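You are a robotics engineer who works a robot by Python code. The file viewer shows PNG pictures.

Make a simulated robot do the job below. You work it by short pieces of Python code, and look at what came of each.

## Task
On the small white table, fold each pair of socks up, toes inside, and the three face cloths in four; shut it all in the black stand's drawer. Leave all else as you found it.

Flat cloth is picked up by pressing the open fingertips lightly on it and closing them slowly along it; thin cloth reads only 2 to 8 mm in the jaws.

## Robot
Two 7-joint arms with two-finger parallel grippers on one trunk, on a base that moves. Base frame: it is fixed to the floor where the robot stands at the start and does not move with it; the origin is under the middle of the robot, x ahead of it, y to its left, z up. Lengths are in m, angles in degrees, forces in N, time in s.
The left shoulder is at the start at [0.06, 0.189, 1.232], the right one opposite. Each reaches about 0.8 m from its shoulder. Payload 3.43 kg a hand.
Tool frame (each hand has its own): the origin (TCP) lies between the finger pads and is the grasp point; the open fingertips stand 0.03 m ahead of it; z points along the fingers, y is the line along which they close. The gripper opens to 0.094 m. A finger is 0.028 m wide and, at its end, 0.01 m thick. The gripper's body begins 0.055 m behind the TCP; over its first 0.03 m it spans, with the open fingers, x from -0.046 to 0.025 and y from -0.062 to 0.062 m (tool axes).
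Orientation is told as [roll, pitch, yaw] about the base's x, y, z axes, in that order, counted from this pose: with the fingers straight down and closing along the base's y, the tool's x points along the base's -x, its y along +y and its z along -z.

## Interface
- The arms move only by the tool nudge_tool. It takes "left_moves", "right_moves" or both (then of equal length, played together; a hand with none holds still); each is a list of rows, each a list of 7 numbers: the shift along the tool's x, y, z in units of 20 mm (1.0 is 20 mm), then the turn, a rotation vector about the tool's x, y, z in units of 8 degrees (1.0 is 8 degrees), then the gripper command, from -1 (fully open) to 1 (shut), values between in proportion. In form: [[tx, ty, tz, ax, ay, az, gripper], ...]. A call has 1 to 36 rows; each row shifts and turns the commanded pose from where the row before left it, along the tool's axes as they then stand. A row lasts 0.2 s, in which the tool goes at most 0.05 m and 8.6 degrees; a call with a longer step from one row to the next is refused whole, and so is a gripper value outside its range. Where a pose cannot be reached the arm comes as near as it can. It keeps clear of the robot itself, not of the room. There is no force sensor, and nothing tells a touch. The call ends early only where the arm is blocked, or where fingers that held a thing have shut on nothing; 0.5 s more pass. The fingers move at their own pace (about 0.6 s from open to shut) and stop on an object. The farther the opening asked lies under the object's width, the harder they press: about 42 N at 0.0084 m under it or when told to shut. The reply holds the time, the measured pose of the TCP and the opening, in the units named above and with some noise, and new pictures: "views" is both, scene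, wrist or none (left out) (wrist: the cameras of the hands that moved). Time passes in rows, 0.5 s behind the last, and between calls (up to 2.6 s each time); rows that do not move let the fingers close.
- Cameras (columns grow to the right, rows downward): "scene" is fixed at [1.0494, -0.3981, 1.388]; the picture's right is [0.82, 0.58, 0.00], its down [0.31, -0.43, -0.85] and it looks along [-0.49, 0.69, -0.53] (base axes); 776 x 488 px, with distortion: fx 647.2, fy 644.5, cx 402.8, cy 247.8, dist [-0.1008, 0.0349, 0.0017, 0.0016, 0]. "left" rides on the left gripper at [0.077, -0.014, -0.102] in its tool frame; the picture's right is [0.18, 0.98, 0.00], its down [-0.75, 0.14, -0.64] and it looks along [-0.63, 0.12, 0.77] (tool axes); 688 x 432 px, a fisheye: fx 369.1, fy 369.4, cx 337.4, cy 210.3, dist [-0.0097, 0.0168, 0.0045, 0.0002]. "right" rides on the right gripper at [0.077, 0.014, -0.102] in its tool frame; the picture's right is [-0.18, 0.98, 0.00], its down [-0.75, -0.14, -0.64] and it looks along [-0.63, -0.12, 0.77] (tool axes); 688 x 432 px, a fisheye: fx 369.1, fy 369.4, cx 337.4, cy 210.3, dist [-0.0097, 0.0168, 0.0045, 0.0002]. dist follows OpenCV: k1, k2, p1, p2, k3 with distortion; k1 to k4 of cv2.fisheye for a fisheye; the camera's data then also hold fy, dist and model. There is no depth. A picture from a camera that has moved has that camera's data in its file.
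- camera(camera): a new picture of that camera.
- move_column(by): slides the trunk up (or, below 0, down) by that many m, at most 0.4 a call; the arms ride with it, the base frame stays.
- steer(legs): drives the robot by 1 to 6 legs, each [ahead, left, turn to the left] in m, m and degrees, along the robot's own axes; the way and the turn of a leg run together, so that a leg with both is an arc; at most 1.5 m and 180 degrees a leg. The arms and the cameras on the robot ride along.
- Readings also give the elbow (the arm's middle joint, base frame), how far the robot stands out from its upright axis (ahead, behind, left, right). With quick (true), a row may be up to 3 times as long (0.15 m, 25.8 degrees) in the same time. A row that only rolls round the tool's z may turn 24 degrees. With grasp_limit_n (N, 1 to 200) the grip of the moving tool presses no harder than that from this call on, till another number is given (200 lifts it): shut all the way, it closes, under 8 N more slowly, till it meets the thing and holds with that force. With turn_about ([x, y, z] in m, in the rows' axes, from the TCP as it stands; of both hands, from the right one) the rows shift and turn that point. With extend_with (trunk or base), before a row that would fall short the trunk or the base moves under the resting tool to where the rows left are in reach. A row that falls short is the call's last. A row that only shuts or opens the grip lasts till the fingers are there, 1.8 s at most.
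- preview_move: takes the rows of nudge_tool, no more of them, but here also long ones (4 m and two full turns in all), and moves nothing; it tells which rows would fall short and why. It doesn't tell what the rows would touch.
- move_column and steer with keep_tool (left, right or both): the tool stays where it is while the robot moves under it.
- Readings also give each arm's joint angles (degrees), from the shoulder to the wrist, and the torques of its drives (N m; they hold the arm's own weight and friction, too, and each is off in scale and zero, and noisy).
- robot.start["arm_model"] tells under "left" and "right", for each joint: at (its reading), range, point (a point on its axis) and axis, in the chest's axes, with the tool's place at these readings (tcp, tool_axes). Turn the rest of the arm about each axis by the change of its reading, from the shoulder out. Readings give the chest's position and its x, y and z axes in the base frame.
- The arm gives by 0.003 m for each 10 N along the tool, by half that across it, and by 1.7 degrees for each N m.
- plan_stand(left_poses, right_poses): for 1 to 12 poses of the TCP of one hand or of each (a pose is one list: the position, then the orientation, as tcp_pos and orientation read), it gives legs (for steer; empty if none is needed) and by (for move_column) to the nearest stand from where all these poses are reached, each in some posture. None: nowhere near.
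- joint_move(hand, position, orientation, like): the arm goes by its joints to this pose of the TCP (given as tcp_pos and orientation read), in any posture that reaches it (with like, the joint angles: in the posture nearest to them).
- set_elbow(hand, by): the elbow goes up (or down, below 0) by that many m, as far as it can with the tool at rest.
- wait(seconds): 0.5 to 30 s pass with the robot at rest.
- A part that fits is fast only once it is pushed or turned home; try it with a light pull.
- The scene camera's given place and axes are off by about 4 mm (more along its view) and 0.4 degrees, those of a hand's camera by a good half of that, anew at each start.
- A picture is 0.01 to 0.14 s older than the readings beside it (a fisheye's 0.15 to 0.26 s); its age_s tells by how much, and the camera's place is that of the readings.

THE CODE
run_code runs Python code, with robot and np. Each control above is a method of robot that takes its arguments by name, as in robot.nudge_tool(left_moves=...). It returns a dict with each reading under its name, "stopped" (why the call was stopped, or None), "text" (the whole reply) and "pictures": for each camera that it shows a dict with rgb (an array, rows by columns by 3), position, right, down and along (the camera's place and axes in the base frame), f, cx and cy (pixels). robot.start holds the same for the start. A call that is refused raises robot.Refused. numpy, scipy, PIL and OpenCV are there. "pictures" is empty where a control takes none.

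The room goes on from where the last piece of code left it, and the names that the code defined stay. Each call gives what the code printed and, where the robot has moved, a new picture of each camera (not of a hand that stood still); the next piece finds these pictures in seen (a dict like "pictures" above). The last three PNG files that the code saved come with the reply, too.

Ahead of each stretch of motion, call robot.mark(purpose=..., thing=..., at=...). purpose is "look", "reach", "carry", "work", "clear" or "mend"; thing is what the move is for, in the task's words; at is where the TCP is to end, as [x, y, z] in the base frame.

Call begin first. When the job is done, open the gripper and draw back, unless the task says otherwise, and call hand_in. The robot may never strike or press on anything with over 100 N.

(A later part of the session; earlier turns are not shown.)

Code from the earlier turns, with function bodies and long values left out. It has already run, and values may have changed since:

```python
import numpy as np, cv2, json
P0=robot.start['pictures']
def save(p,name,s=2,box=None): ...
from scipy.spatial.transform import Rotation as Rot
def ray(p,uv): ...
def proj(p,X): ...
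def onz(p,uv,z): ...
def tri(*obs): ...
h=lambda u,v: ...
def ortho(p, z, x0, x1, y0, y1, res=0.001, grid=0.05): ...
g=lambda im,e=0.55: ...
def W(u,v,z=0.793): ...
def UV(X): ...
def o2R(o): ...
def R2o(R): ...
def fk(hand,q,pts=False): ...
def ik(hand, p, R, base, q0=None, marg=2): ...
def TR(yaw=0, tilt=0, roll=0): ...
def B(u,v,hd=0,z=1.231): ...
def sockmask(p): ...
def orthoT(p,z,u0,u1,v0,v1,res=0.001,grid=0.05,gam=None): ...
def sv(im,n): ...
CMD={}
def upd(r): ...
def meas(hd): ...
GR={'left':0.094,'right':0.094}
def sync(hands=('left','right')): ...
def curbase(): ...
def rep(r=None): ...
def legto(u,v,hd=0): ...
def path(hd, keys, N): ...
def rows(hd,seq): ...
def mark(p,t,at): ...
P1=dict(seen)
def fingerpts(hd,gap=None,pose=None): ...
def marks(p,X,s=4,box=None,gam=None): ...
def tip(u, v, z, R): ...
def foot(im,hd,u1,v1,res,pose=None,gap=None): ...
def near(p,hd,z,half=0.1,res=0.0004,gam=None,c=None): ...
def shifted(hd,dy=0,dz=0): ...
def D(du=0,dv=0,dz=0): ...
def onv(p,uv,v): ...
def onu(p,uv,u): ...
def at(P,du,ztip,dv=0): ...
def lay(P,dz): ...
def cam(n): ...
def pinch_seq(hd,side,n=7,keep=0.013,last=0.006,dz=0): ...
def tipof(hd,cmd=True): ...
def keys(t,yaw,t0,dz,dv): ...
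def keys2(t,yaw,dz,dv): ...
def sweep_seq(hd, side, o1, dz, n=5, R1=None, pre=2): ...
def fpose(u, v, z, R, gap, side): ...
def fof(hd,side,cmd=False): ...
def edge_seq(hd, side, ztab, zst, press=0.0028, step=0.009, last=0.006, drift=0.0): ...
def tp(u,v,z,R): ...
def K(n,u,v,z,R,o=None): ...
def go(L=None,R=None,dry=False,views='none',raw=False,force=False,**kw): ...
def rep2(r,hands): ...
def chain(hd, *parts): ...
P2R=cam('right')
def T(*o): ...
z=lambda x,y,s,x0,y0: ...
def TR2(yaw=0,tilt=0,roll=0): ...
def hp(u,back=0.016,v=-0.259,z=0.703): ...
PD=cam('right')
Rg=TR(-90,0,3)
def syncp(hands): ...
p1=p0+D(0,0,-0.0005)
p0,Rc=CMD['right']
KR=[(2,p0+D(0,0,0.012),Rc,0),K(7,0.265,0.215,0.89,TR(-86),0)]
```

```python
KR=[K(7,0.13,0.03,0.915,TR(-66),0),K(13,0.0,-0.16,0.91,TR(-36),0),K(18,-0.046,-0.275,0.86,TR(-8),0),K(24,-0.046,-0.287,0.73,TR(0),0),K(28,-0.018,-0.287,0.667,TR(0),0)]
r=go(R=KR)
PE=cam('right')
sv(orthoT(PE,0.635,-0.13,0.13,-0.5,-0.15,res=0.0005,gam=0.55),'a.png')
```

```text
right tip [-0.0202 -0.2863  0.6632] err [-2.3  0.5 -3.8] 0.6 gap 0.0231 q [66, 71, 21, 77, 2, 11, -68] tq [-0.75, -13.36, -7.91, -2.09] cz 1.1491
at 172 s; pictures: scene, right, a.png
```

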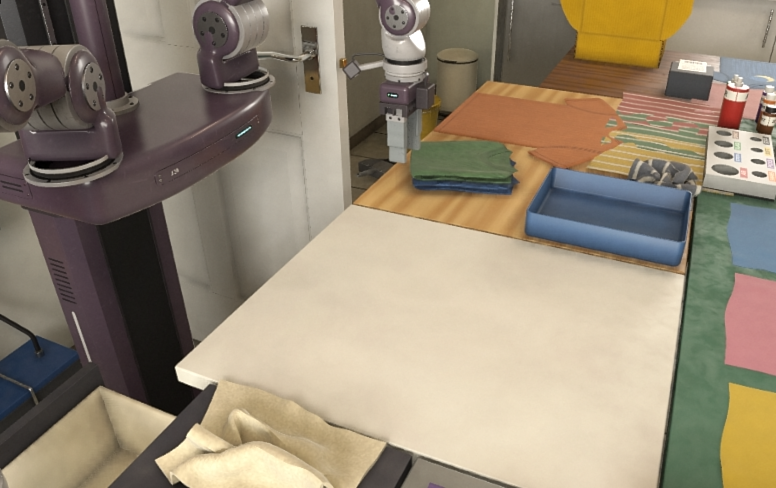

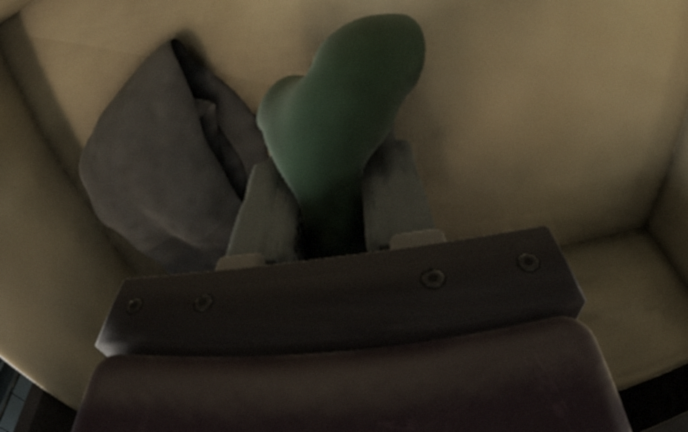

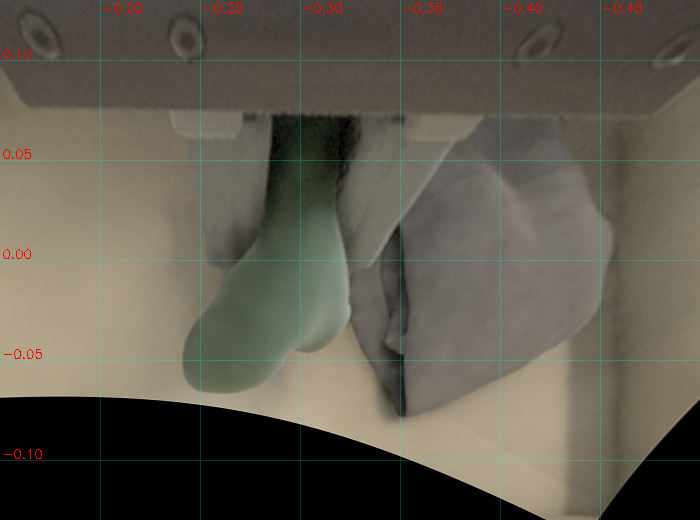

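```python
syncp(['right'])
r=go(R=[K(2,-0.005,-0.284,0.658,TR(0),0),K(5,-0.012,-0.284,0.638,TR(0),0),K(7,-0.014,-0.284,0.6288,TR(0),0)])
p0,Rc=CMD['right']
mark('clear','folded green socks',W(-0.03,-0.26,0.82))
r=go(R=[(p0+D(0,0.002*i,0),Rc,o) for i,o in enumerate((0.03,0.042,0.054,0.066,0.078,0.088,0.088))],raw=True,grasp_limit_n=200)
r=go(R=[K(3,-0.016,-0.272,0.67,TR(0),0.092),K(8,-0.045,-0.262,0.80,TR(0),0.092)])
PE=cam('right')
sv(marks(PE,None,3,(100,0,550,260),0.5),'a.png')
```

```text
right tip [-0.0136 -0.2845  0.6311] err [ 0.3 -0.8  2.3] 0.7 gap 0.0233 q [65, 78, 20, 71, 2, 11, -67] tq [-0.77, -12.38, -6.94, -1.97] cz 1.1493
right tip [-0.0138 -0.2721  0.6294] err [ 0.2 -0.3  0.6] 0.5 gap 0.0882 q [64, 77, 22, 73, 2, 9, -66] tq [-0.94, -13.69, -7.42, -1.59] cz 1.1492
right tip [-0.045  -0.2633  0.8   ] err [-0.1 -1.3  0. ] 0.2 gap 0.0914 q [68, 43, 25, 100, 1, 12, -69] tq [-0.98, -11.54, -8.3, -2.43] cz 1.149
at 178 s; pictures: scene, right, a.png
```

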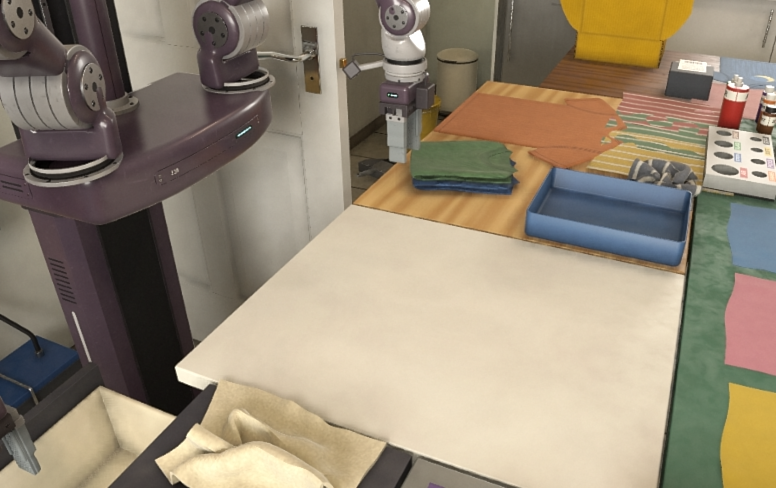

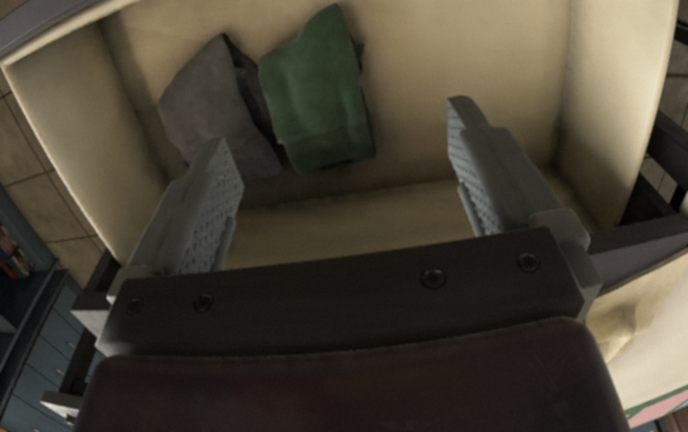

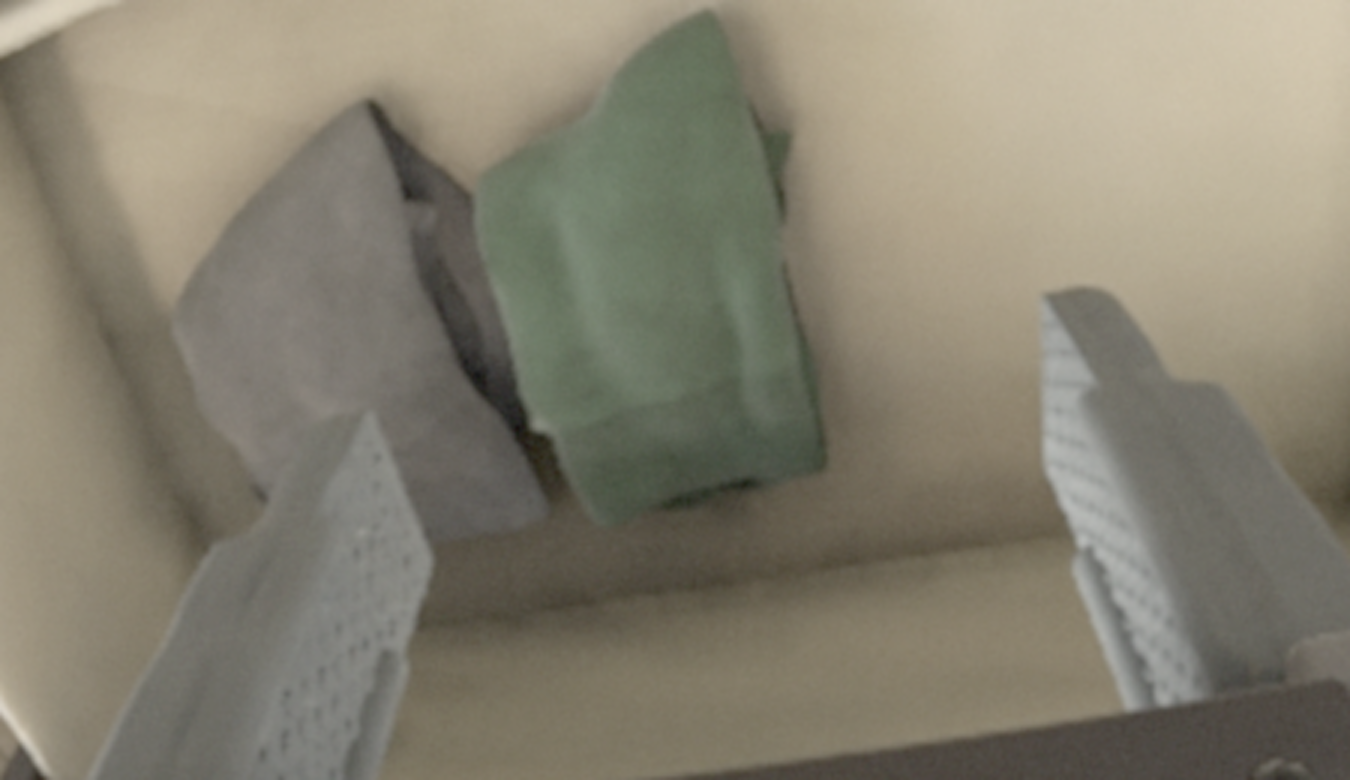

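```python
s=cam('scene')
print('A',T((s,h(441,762)),(P0['right'],h(706,354)),(P1['right'],(100,73))))
print('B',T((s,h(773,885)),(P2R,(531,157.5))))
print('C',T((s,h(311,920)),(P2R,(387,41.5))))
for bv in (0.06,0.03,0.0):
    b=B(-0.244,bv,0,1.25)
    for t in (0,10):
        print(bv,t,ik('left',tip(0.30,-0.025,0.80,TR(0,t)),TR(0,t),b,[-25,80,0,50,0,40,25],0),ik('right',tip(0.092,-0.02,0.80,TR(0,0)),TR(0,0),b,[-25,40,30,100,0,5,25],0))
b=B(-0.244,0.26,0,1.25)
for u,zz in ((0.15,1.07),(0.28,1.07),(0.06,0.86),(0.24,0.81)):
    print(u,zz,ik('left',tp(u,0.37,zz,TR(90)),TR(90),b,[0,40,20,100,0,25,90],0),ik('right',tp(u,0.15,zz,TR(90)),TR(90),b,[0,40,20,100,0,25,-90],0))
sv(np.hstack([orthoT(PD,0.0,-1.0,1.0,-1.8,0.0,res=0.003,grid=0.2,gam=0.6),orthoT(P2R,0.0,-1.0,1.0,-1.8,0.0,res=0.003,grid=0.2,gam=0.6)]),'a.png')
sv(orthoT(s,0.797,0.0,0.4,-0.2,0.1,res=0.0005,grid=0.02),'b.png')
```

```text
A (array([ 0.0786, -0.0002,  0.7996]), [0.0028, 0.0012, 0.0024])
B (array([ 0.3191, -0.0103,  0.8041]), [0.0002, 0.0002])
C (array([ 0.0882, -0.1423,  0.8016]), [0.0013, 0.0013])
0.06 0 (array([-29.3, 106.8, -12.3,  29.6,   0.1,  55. ,  29.3]), 2.1, 1.0) (array([-21.6,  54.3,  36.2,  94.5,   0.4,  -4.9,  21.2]), 0.0, 0.0)
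0.06 10 (array([-31.5,  89.1,   2.9,  46.4,  -9.3,  33.4,  38.9]), 0.0, 0.0) (array([-21.6,  54.3,  36.2,  94.5,   0.4,  -4.9,  21.2]), 0.0, 0.0)
0.03 0 (array([-26.6,  98.3,  -4.1,  35.7,   0.1,  50.1,  26.5]), 0.0, 0.0) (array([-26.8,  55.2,  34.8,  92.8,   0.6,  -2.7,  26.2]), 0.0, 0.0)
0.03 10 (array([-28.6,  84.6,   6.2,  52.3,  -9.8,  28.5,  36.9]), 0.0, 0.0) (array([-26.8,  55.2,  34.8,  92.8,   0.6,  -2.7,  26.2]), 0.0, 0.0)
0.0 0 (array([-23.7,  92.3,  -0.1,  43.5,   0.1,  44.4,  23.6]), 0.0, 0.0) (array([-31.5,  56.9,  32. ,  91.4,   3.6,  -0.3,  27.9]), 0.0, 0.0)
0.0 10 (array([-25.6,  81.1,   8.8,  56.8, -10.2,  24.6,  34.5]), 0.0, 0.0) (array([-31.5,  56.9,  32. ,  91.4,   3.6,  -0.3,  27.9]), 0.0, 0.0)
0.15 1.07 (array([-13. ,  18.8,  15.2, 113.1,   0.2,  32.9, 102.8]), 0.0, 0.0) (array([-13.5,  18.9,  15.2, 113. ,  -0.1,  33.1, -76.5]), 0.0, 0.0)
0.28 1.07 (array([-9.4, 40.5,  7. , 82.9,  0.1, 49.7, 99.4]), 0.0, 0.0) (array([ -9.8,  40.6,   6.9,  82.7,  -0.1,  49.9, -80.2]), 0.0, 0.0)
0.06 0.86 (array([-17.5,  41.4,  37.1, 110.9,  -0.5,  -9.4, 108.1]), 0.0, 0.0) (array([-18.1,  41.3,  37.2, 110.7,   0.3,  -9.1, -72.2]), 0.0, 0.0)
0.24 0.81 (array([-10.3,  68.5,  16.6,  75.2,   0.2,  19.7, 100.1]), 0.0, 0.0) (array([-10.7,  68.6,  16.6,  75.1,  -0.2,  19.9, -79.2]), 0.0, 0.0)
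at 178 s; pictures: a.png, b.png
```

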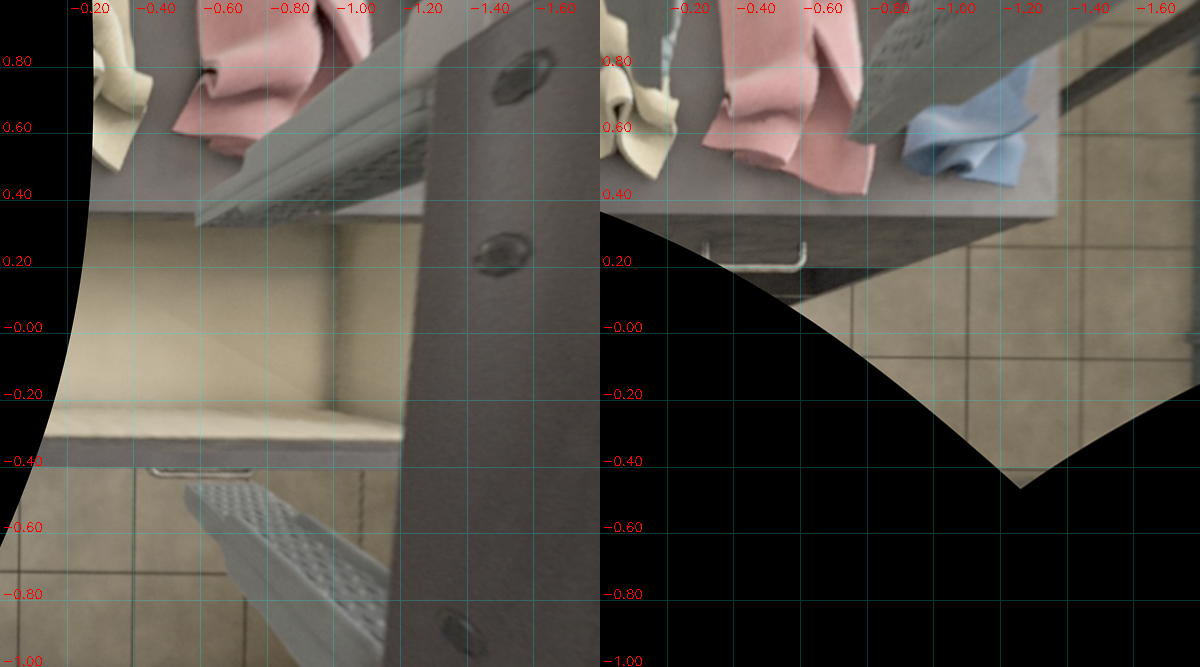

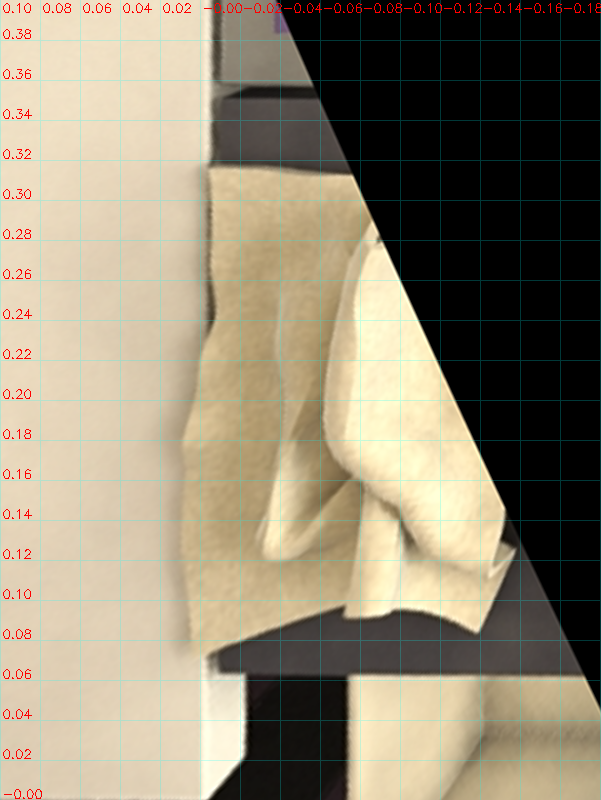

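```python
mark('reach','beige face cloth',W(0.097,-0.015,0.85))
r=robot.move_column(by=0.10); upd(r); sync()
r=robot.steer(legs=[legto(-0.244,0.02)]); upd(r); sync(); rep(r)
PB=cam('right')
RA,RB=TR(8,0,-2),TR(-2,4,-2)
KR=[K(5,0.01,-0.42,0.93,TR(0),0.07),K(12,0.085,-0.13,0.915,TR(6),0.056),K(17,0.098,-0.016,0.845,RA,0.056)]
KL=[K(3,0.15,0.22,1.04,TR(0),0.056),K(12,0.285,0.02,0.91,TR(-2,3),0.056),K(17,0.301,-0.025,0.845,RB,0.056)]
go(L=KL,R=KR,dry=True)
save(g(PB['rgb'],0.7)[::-1,::-1],'a.png',2)
```

```text
left uvz [0.1403 0.2209 1.0798] err mm [0. 0. 0.] rot err 0.0 gap 0.0502 q [1.9, 32.0, -9.5, 133.3, -0.2, 24.1, -1.8] tq [-0.29, -10.17, -3.38, -3.86, -0.02, -0.06, -0.15]
right uvz [-0.0437 -0.5012  0.9294] err mm [0. 0. 0.] rot err 0.0 gap 0.0914 q [68.4, 44.9, 21.2, 102.5, 1.1, 11.4, -69.3] tq [-0.78, -12.18, -8.07, -1.96, -0.06, -0.08, -0.15]
t 182.2 base [-0.2389  0.0222] 0.1 chest z 1.2488 out [0.43, 0.25, 0.26, 0.58]
left_moves 17 max step 0.0398 0.6
right_moves 17 max step 0.0506 1.2
right hand would fall short: row 17 (row 17: the arm would meet the other arm; short by 0.017 m and 0.0 degrees; another posture of the arm reaches the last pose; with extend_with the robot looks for a place from which the rows are in reach)
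at 182 s; pictures: scene, right, left, a.png
```

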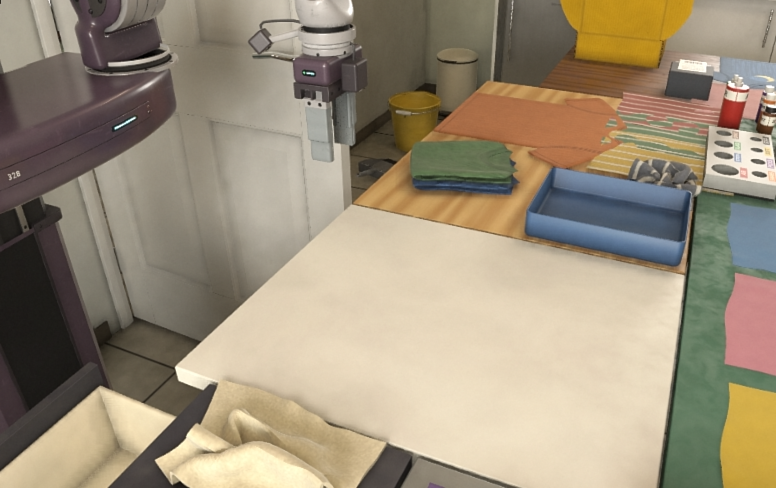

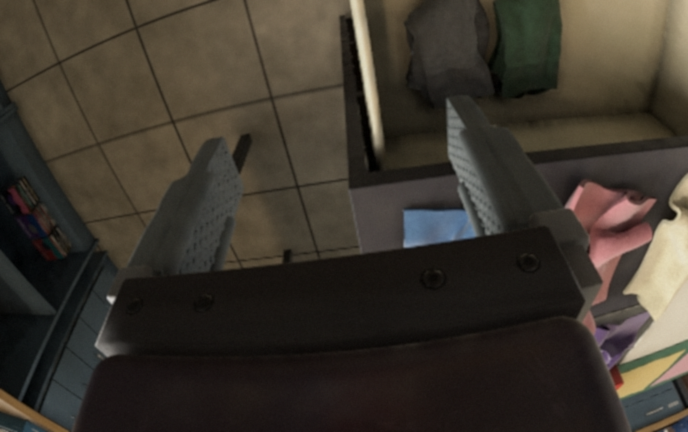

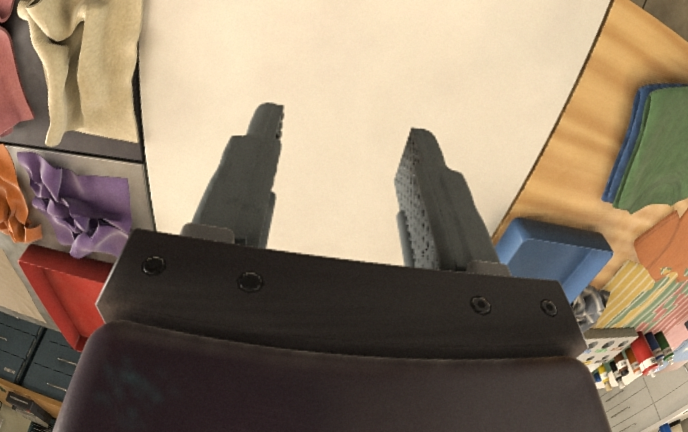

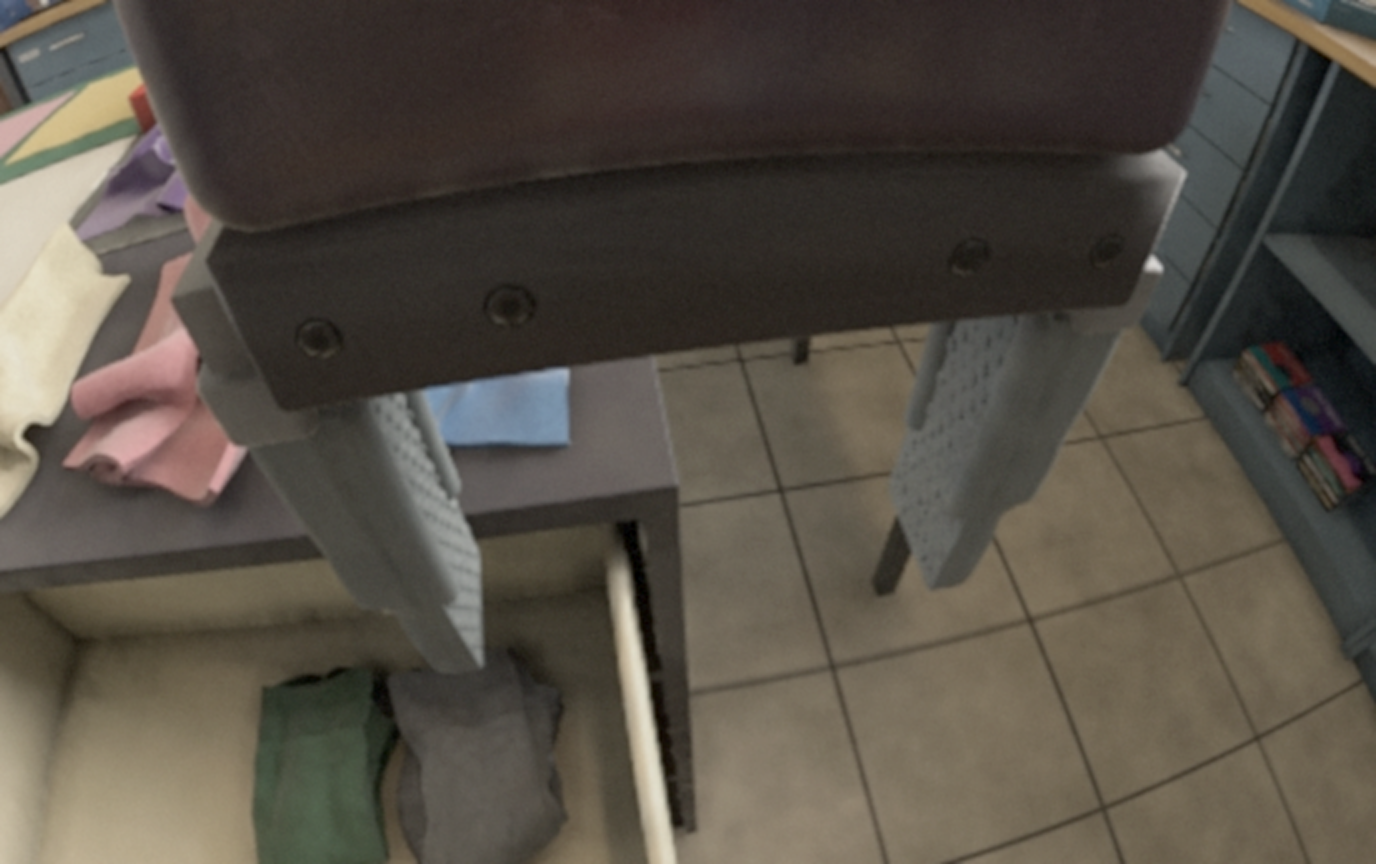

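```python
PBL=cam('left')
for tr_,tl_ in ((8,0),(12,0),(16,0)):
    RA,RB=TR(8,tr_,-2),TR(-2,tl_,-2)
    KR=[K(5,0.01,-0.42,0.93,TR(0),0.07),K(13,0.085,-0.14,0.915,TR(6,tr_*.7),0.056),K(19,0.098,-0.016,0.84,RA,0.056),K(22,0.098,-0.016,0.80,RA,0.056),K(24,0.098,0.012,0.80,RA,0.056)]
    KL=[K(3,0.15,0.22,1.04,TR(0),0.056),K(13,0.285,0.02,0.91,TR(-2,0),0.056),K(19,0.301,-0.025,0.84,RB,0.056),K(22,0.301,-0.025,0.80,RB,0.056),K(24,0.301,0.0,0.80,RB,0.056)]
    print(tr_); go(L=KL,R=KR,dry=True)
sv(orthoT(PBL,0.80,0.05,0.4,-0.25,0.1,res=0.0005,grid=0.02),'a.png')
```

```text
8
left_moves 24 max step 0.0363 0.5
right_moves 24 max step 0.0417 1.4
every row is in reach
12
left_moves 24 max step 0.0363 0.5
right_moves 24 max step 0.0417 1.7
every row is in reach
16
left_moves 24 max step 0.0363 0.5
right_moves 24 max step 0.0416 2.1
every row is in reach
at 182 s; pictures: scene, a.png
```

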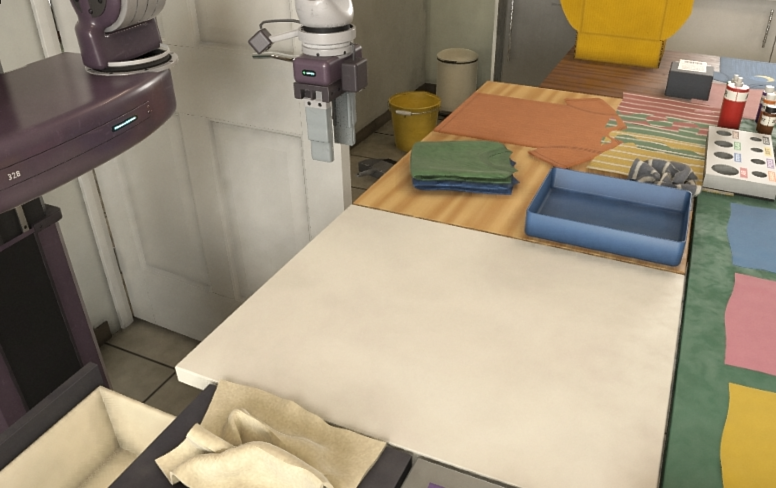

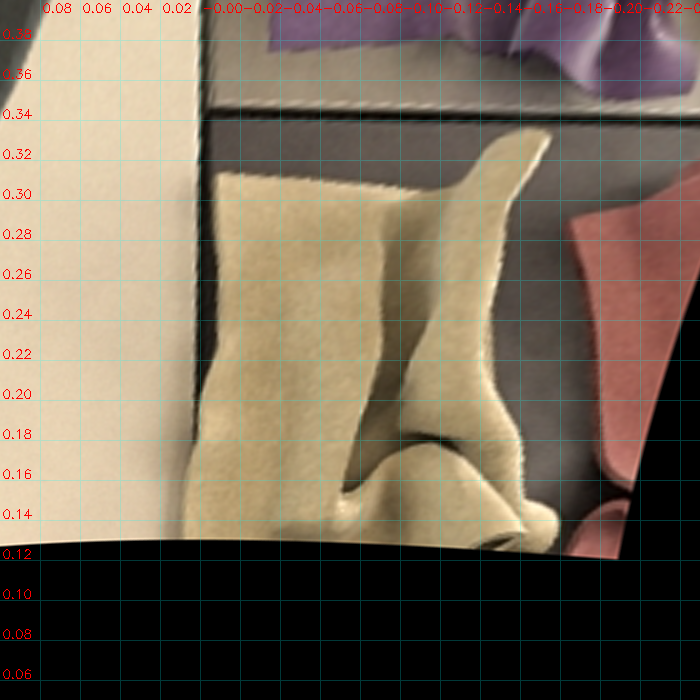

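```python
RA,RB=TR(8,8,-2),TR(-2,0,-2)
KR=[K(5,0.01,-0.42,0.93,TR(0),0.07),K(13,0.085,-0.14,0.915,TR(6,6),0.056),K(19,0.098,-0.016,0.835,RA,0.056)]
KL=[K(3,0.15,0.22,1.04,TR(0),0.056),K(13,0.285,0.02,0.91,TR(-2,0),0.056),K(19,0.299,-0.027,0.835,RB,0.056)]
r=go(L=KL,R=KR)
sv(np.hstack([near(cam('left'),'left',0.803,0.08,0.0003),near(cam('right'),'right',0.805,0.08,0.0003)]),'a.png')
```

```text
left tip [ 0.2994 -0.0254  0.8351] err [0.5 1.9 0.1] 0.4 gap 0.0571 q [-26, 91, -13, 60, 3, 42, 21] tq [-0.99, -18.77, -5.65, -5.06] cz 1.2492
right tip [ 0.098  -0.0149  0.8322] err [ 0.1  1.1 -1.2] 0.3 gap 0.0563 q [-33, 32, 63, 82, 57, -6, -32] tq [-0.35, -10.38, -6.86, -1.6] cz 1.2492
at 187 s; pictures: scene, right, left, a.png
```

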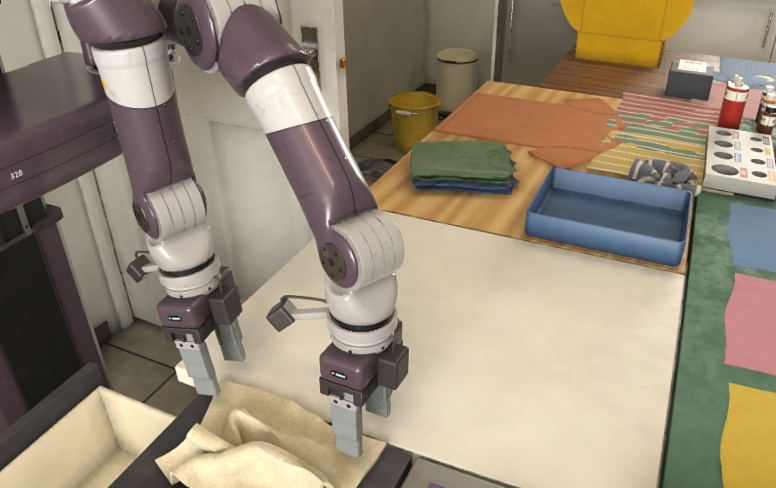

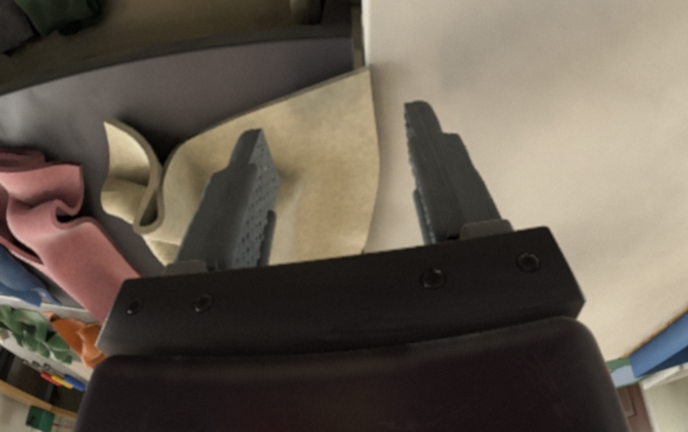

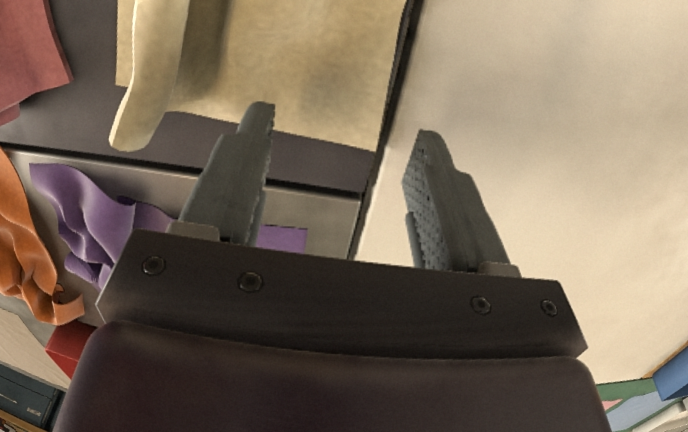

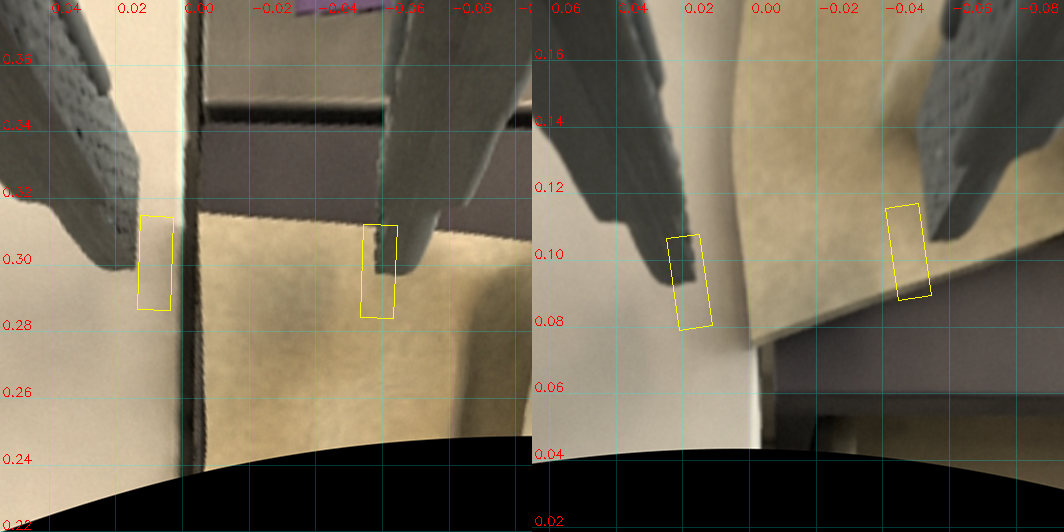

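```python
syncp(['left','right'])
KL=[(3,tip(0.298,-0.0255,0.806,RB),RB,None),(5,tip(0.298,-0.0255,0.7972,RB),RB,None)]
KR=[(3,tip(0.101,-0.020,0.808,RA),RA,None),(5,tip(0.101,-0.020,0.7995,RA),RA,None)]
r=go(L=KL,R=KR)
for hd in('left','right'): print(fof(hd,1),fof(hd,-1))
```

```text
left tip [ 0.2978 -0.0263  0.8001] err [-0.1 -0.5  2.9] 0.5 gap 0.0569 q [-26, 98, -13, 52, 4, 42, 21] tq [-1.04, -14.73, -4.47, -4.25] cz 1.2494
right tip [ 0.1014 -0.02    0.8028] err [0.5 0.  3.3] 0.1 gap 0.0563 q [-31, 36, 67, 73, 54, -6, -31] tq [-0.61, -7.86, -4.92, -1.22] cz 1.2494
[0.2988 0.0021 0.7989] [ 0.2968 -0.0547  0.8014]
[0.0976     0.0078     0.80182992] [ 0.1053     -0.0479      0.80382992]
at 188 s; pictures: scene, right, left
```

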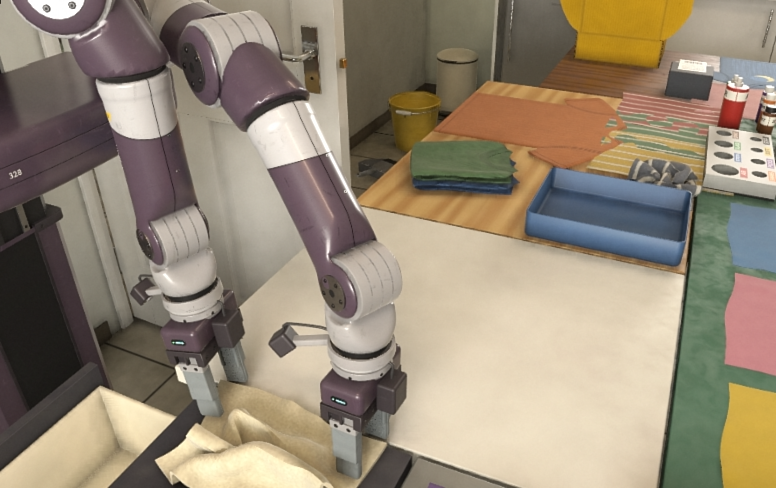

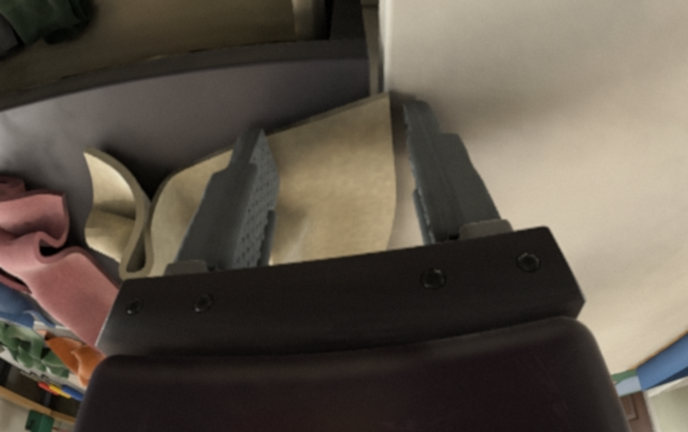

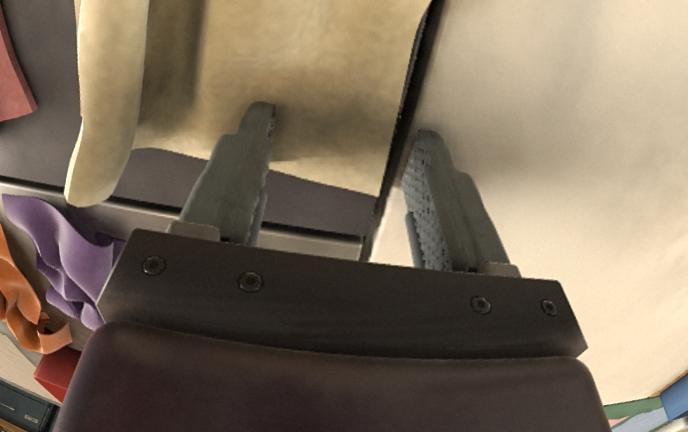

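```python
def pinch2(hd,side,R1=None,step=0.008,last=0.005,dz=0.0):
    # side: +1/-1 that finger stays, 0 both move (fractions between)
    p,R=CMD[hd]; o0=GR[hd]; t=tipof(hd); R1=R if R1 is None else R1
    y=UV(W(0,0)+R1[:,1])[:2]; y=y/np.linalg.norm(y); rv=Rot.from_matrix(R1@R.T).as_rotvec()
    n=int(np.ceil((o0-0.014)/step)); os=list(np.linspace(o0,0.014,n+1))+[last,last,last]; seq=[]
    for i in range(1,len(os)):
        Q=Rot.from_rotvec(rv*min(1,i/2)).as_matrix()@R; c=t[:2]+y*side*(o0-os[i])/2; og=os[i-1]
        seq.append((tip(c[0],c[1],t[2]+dz*min(1,i/2),Q),Q,og if og>0.0145 else 0.0))
    return seq
sl,sr=pinch2('left',0.9,TR(-2,0,-0.5),dz=0.0003),pinch2('right',0.7,TR(8,8,-0.5),dz=0.0006)
mark('reach','beige face cloth',sl[-1][0])
r=go(L=sl,R=sr,raw=True,grasp_limit_n=200)
```

```text
left tip [ 0.3002 -0.0048  0.8017] err [ 1.4 -1.9  4.2] 0.6 gap 0.0065 q [-24, 95, -12, 55, 2, 41, 21] tq [-0.06, -13.01, -3.43, -2.57] cz 1.2492
right tip [ 0.0989 -0.0036  0.8035] err [ 0.4 -1.   3.3] 0.5 gap 0.005 q [-34, 37, 66, 73, 55, -5, -29] tq [-1.21, -7.25, -5.19, -1.17] cz 1.2492
at 191 s; pictures: scene, right, left
```

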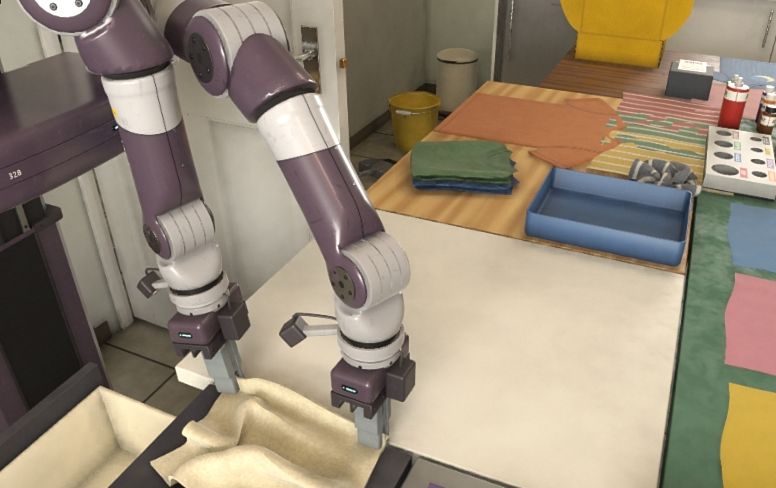

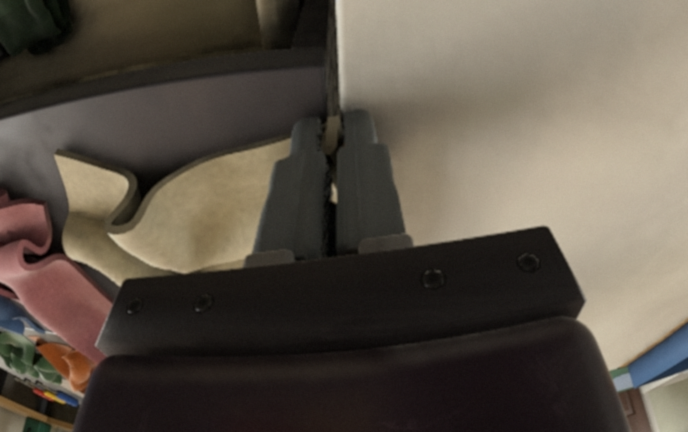

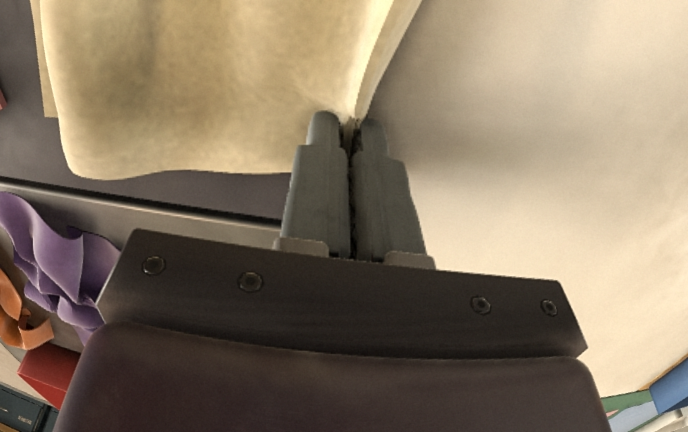

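```python
def pair(n,cu,cv,z,ang,span,tl=0,tr=0,ro=0,yl=0,yr=0,zr=0.002):
    # held edge: right hand -> left hand points along `ang` degrees from u; hands' yaw = ang
    e=np.array([np.cos(np.radians(ang)),np.sin(np.radians(ang))])*span/2
    return K(n,cu+e[0],cv+e[1],z,TR(ang+yl,tl,ro),0),K(n,cu-e[0],cv-e[1],z+zr,TR(ang+yr,tr,ro),0)
def gopair(ks,**kw): return go(L=[k[0] for k in ks],R=[k[1] for k in ks],**kw)
ks=[pair(3,0.2,0.0,0.83,1,0.203,0,8,yl=-2,yr=6),pair(9,0.2,0.02,0.93,18,0.206,0,6,yl=-1,yr=3)]
mark('carry','beige face cloth to the white table',W(0.2,0.12,1.10))
r=gopair(ks)
```

```text
left tip [0.2975 0.0515 0.9296] err [-0.3 -0.3 -0.3] 0.4 gap 0.0063 q [-19, 70, -9, 80, 0, 40, 35] tq [-0.8, -17.2, -5.82, -5.74] cz 1.249
right tip [ 0.1027 -0.0125  0.9306] err [ 0.6 -0.6 -0.1] 0.1 gap 0.005 q [-29, 30, 32, 113, 50, -1, -42] tq [-0.95, -10.07, -7.12, -1.58] cz 1.249
at 193 s; pictures: scene, right, left
```

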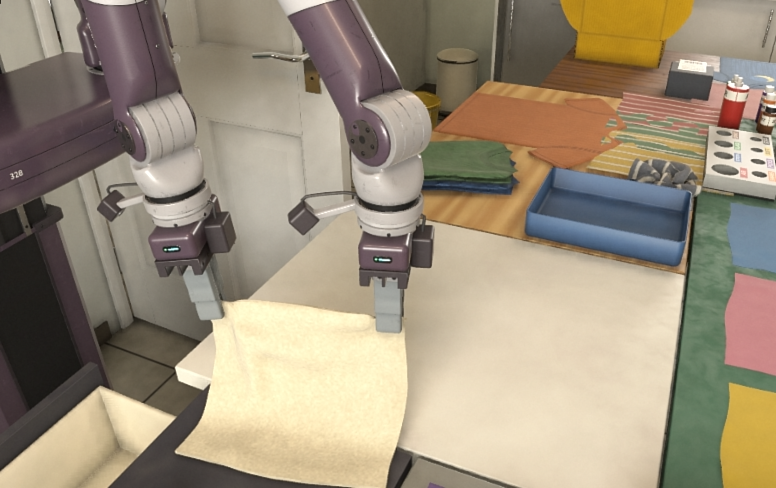

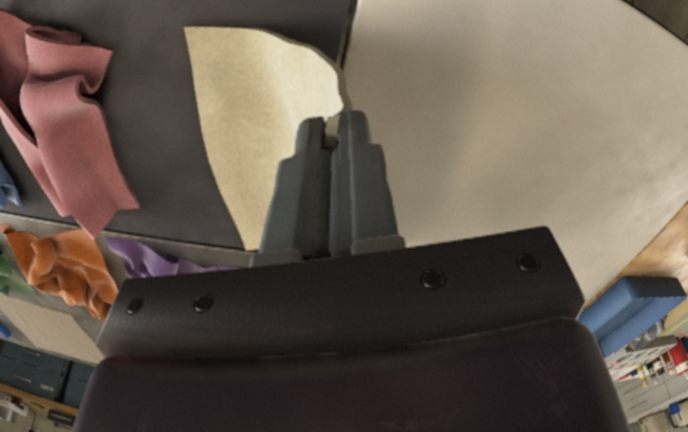

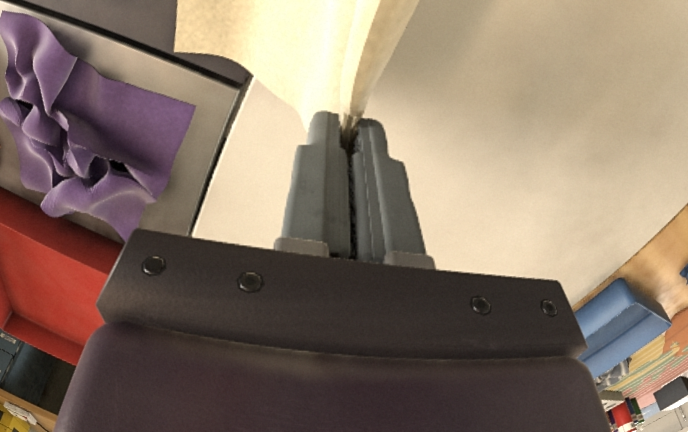

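```python
sv(marks(cam('scene'),None,5,(170,270,430,488),1.4),'a.png')
sv(np.hstack([marks(cam('left'),None,6,(300,50,400,170),1.0),marks(cam('right'),None,6,(280,50,380,170),0.8)]),'b.png')
```

```text
at 193 s; pictures: a.png, b.png
```

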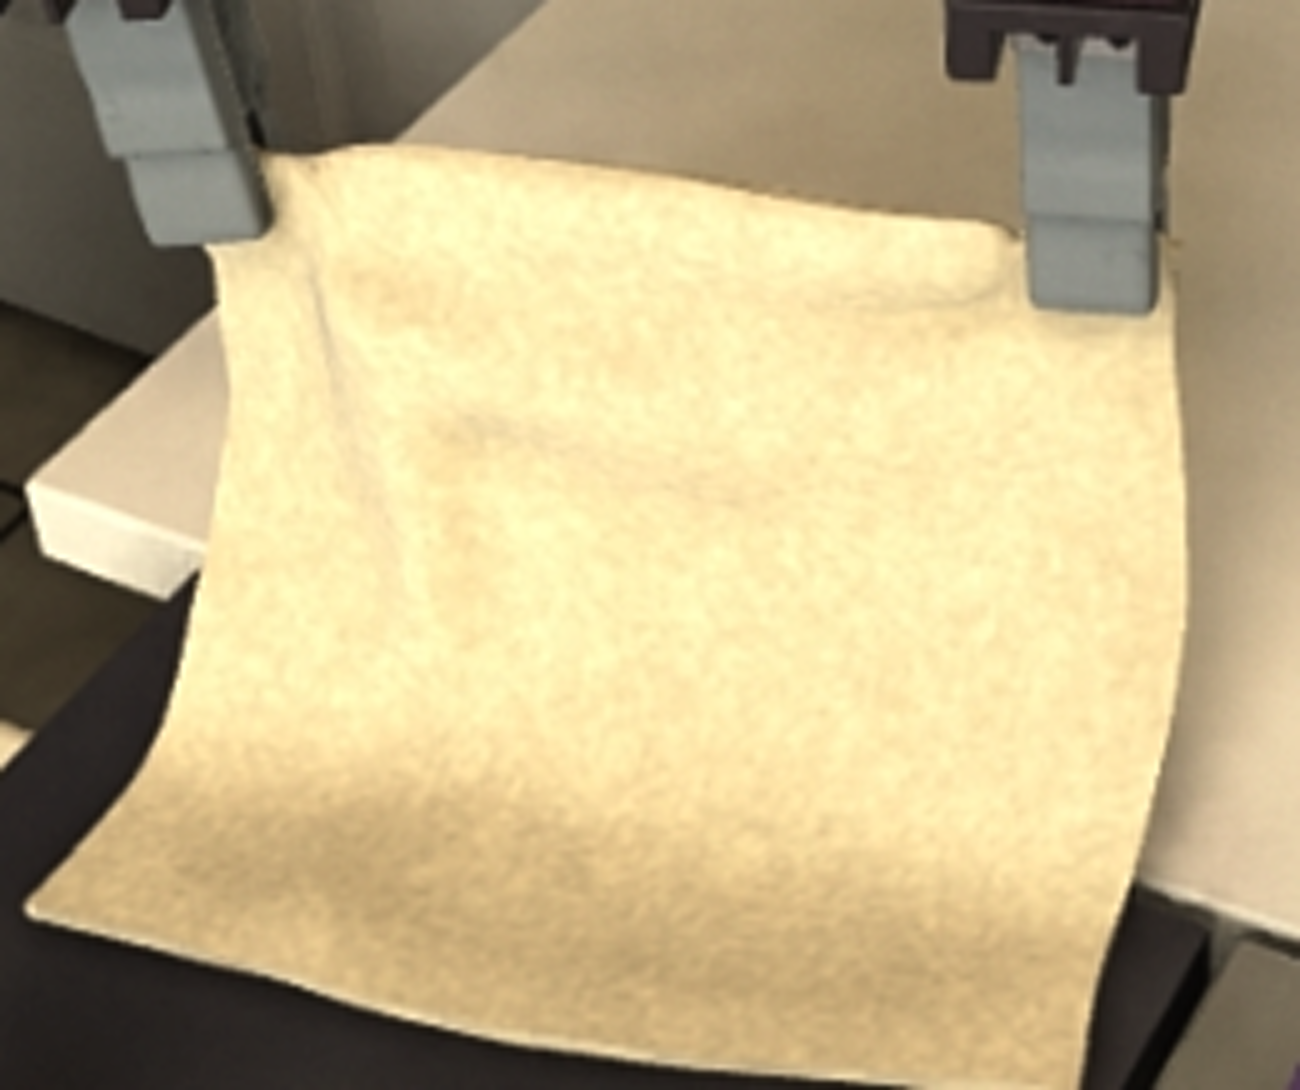

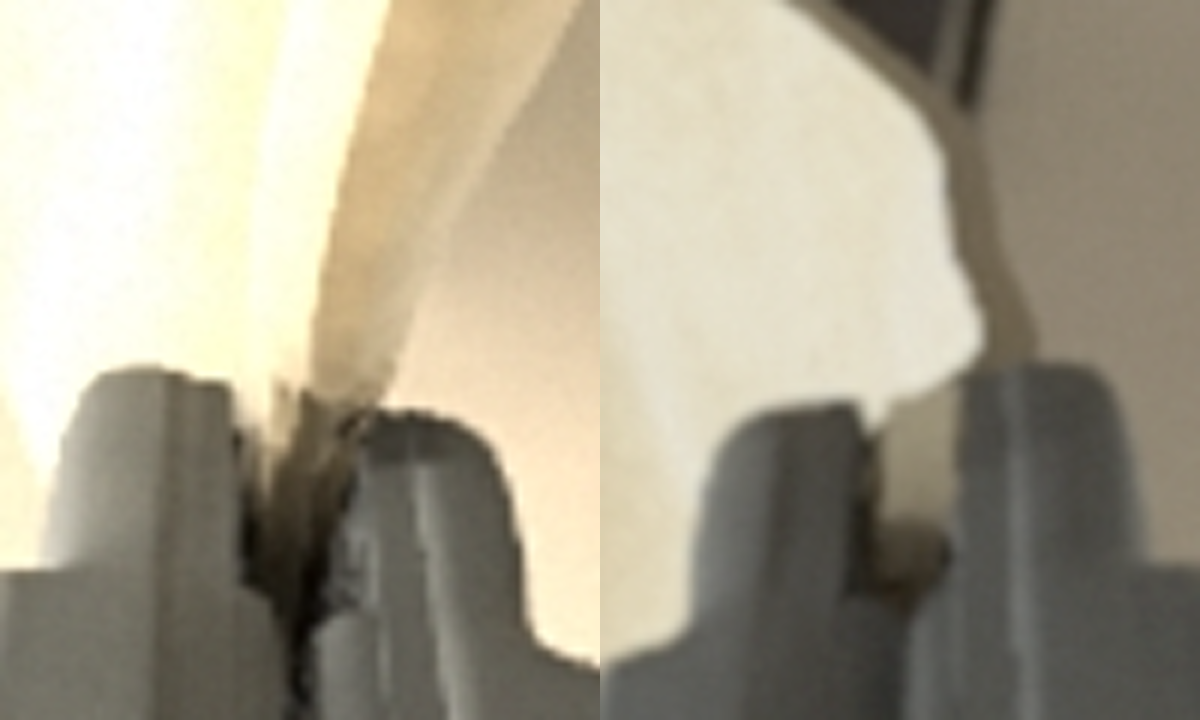

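```python
ks=[pair(6,0.215,0.03,1.025,42,0.209,0,3,yr=1),pair(14,0.26,0.022,1.045,90,0.211,0,0)]
r=gopair(ks)
r=robot.steer(legs=[legto(-0.242,0.26)]); upd(r); sync(); rep(r)
```

```text
left tip [0.2604 0.1268 1.0446] err [ 0.3 -0.6 -0.4] 0.2 gap 0.0063 q [-11, 42, 2, 95, 0, 41, 101] tq [-0.55, -14.21, -5.36, -5.78] cz 1.2516
right tip [ 0.2601 -0.0834  1.0476] err [0.1 0.1 0.6] 0.3 gap 0.0048 q [-10, 47, -10, 102, 0, 41, -79] tq [-0.24, -13.43, -9.18, -4.54] cz 1.2516
left uvz [0.2569 0.3699 1.0746] err mm [0. 0. 0.] rot err 0.0 gap 0.0063 q [-11.1, 41.6, 2.3, 94.8, 0.1, 41.0, 100.6] tq [-0.94, -14.49, -5.2, -5.36, 0.02, -0.08, -0.05]
right uvz [0.2573 0.1596 1.0772] err mm [0. 0. 0.] rot err 0.0 gap 0.0048 q [-10.6, 47.5, -10.4, 101.7, -0.2, 41.0, -79.1] tq [-0.28, -13.44, -9.15, -4.56, -0.11, -0.06, -0.18]
t 200.8 base [-0.2448  0.2641] 0.3 chest z 1.2516 out [0.55, 0.25, 0.27, 0.27]
at 201 s; pictures: scene, right, left
```

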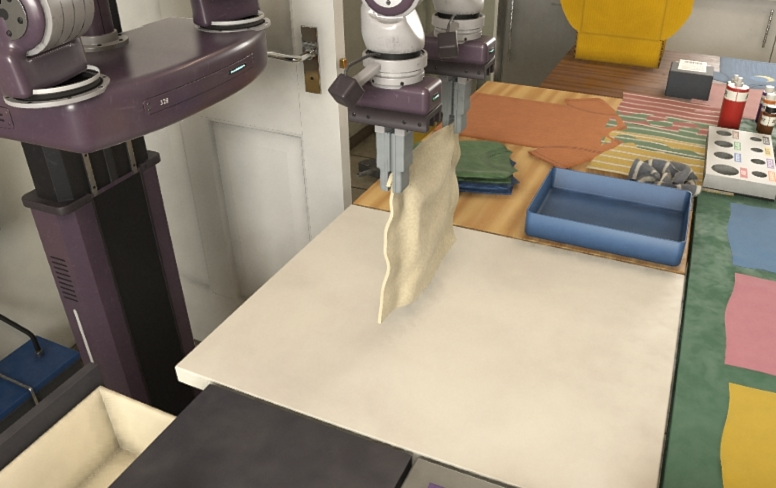

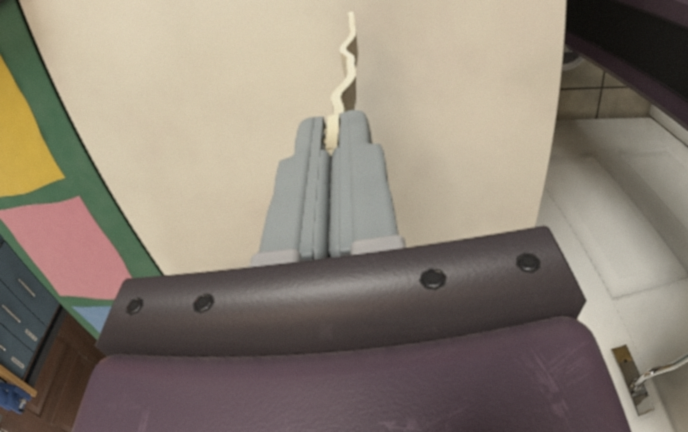

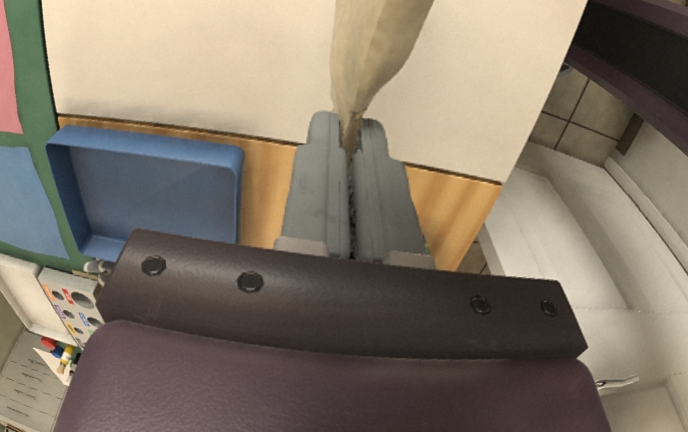

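```python
s=cam('scene'); pr=cam('right')
sv(marks(s,None,4,(340,100,500,340),1.0),'a.png')
print(T((s,(380,322)),(pr,(351,12))))
print(onu(s,[(380,322),(454,240),(455,128)],0.25))
```

```text
(array([0.2418, 0.137 , 0.8503]), [0.001, 0.001])
[[0.25   0.1225 0.8636]
 [0.25   0.4105 0.8289]
 [0.25   0.3902 1.0353]]
at 202 s; pictures: a.png
```

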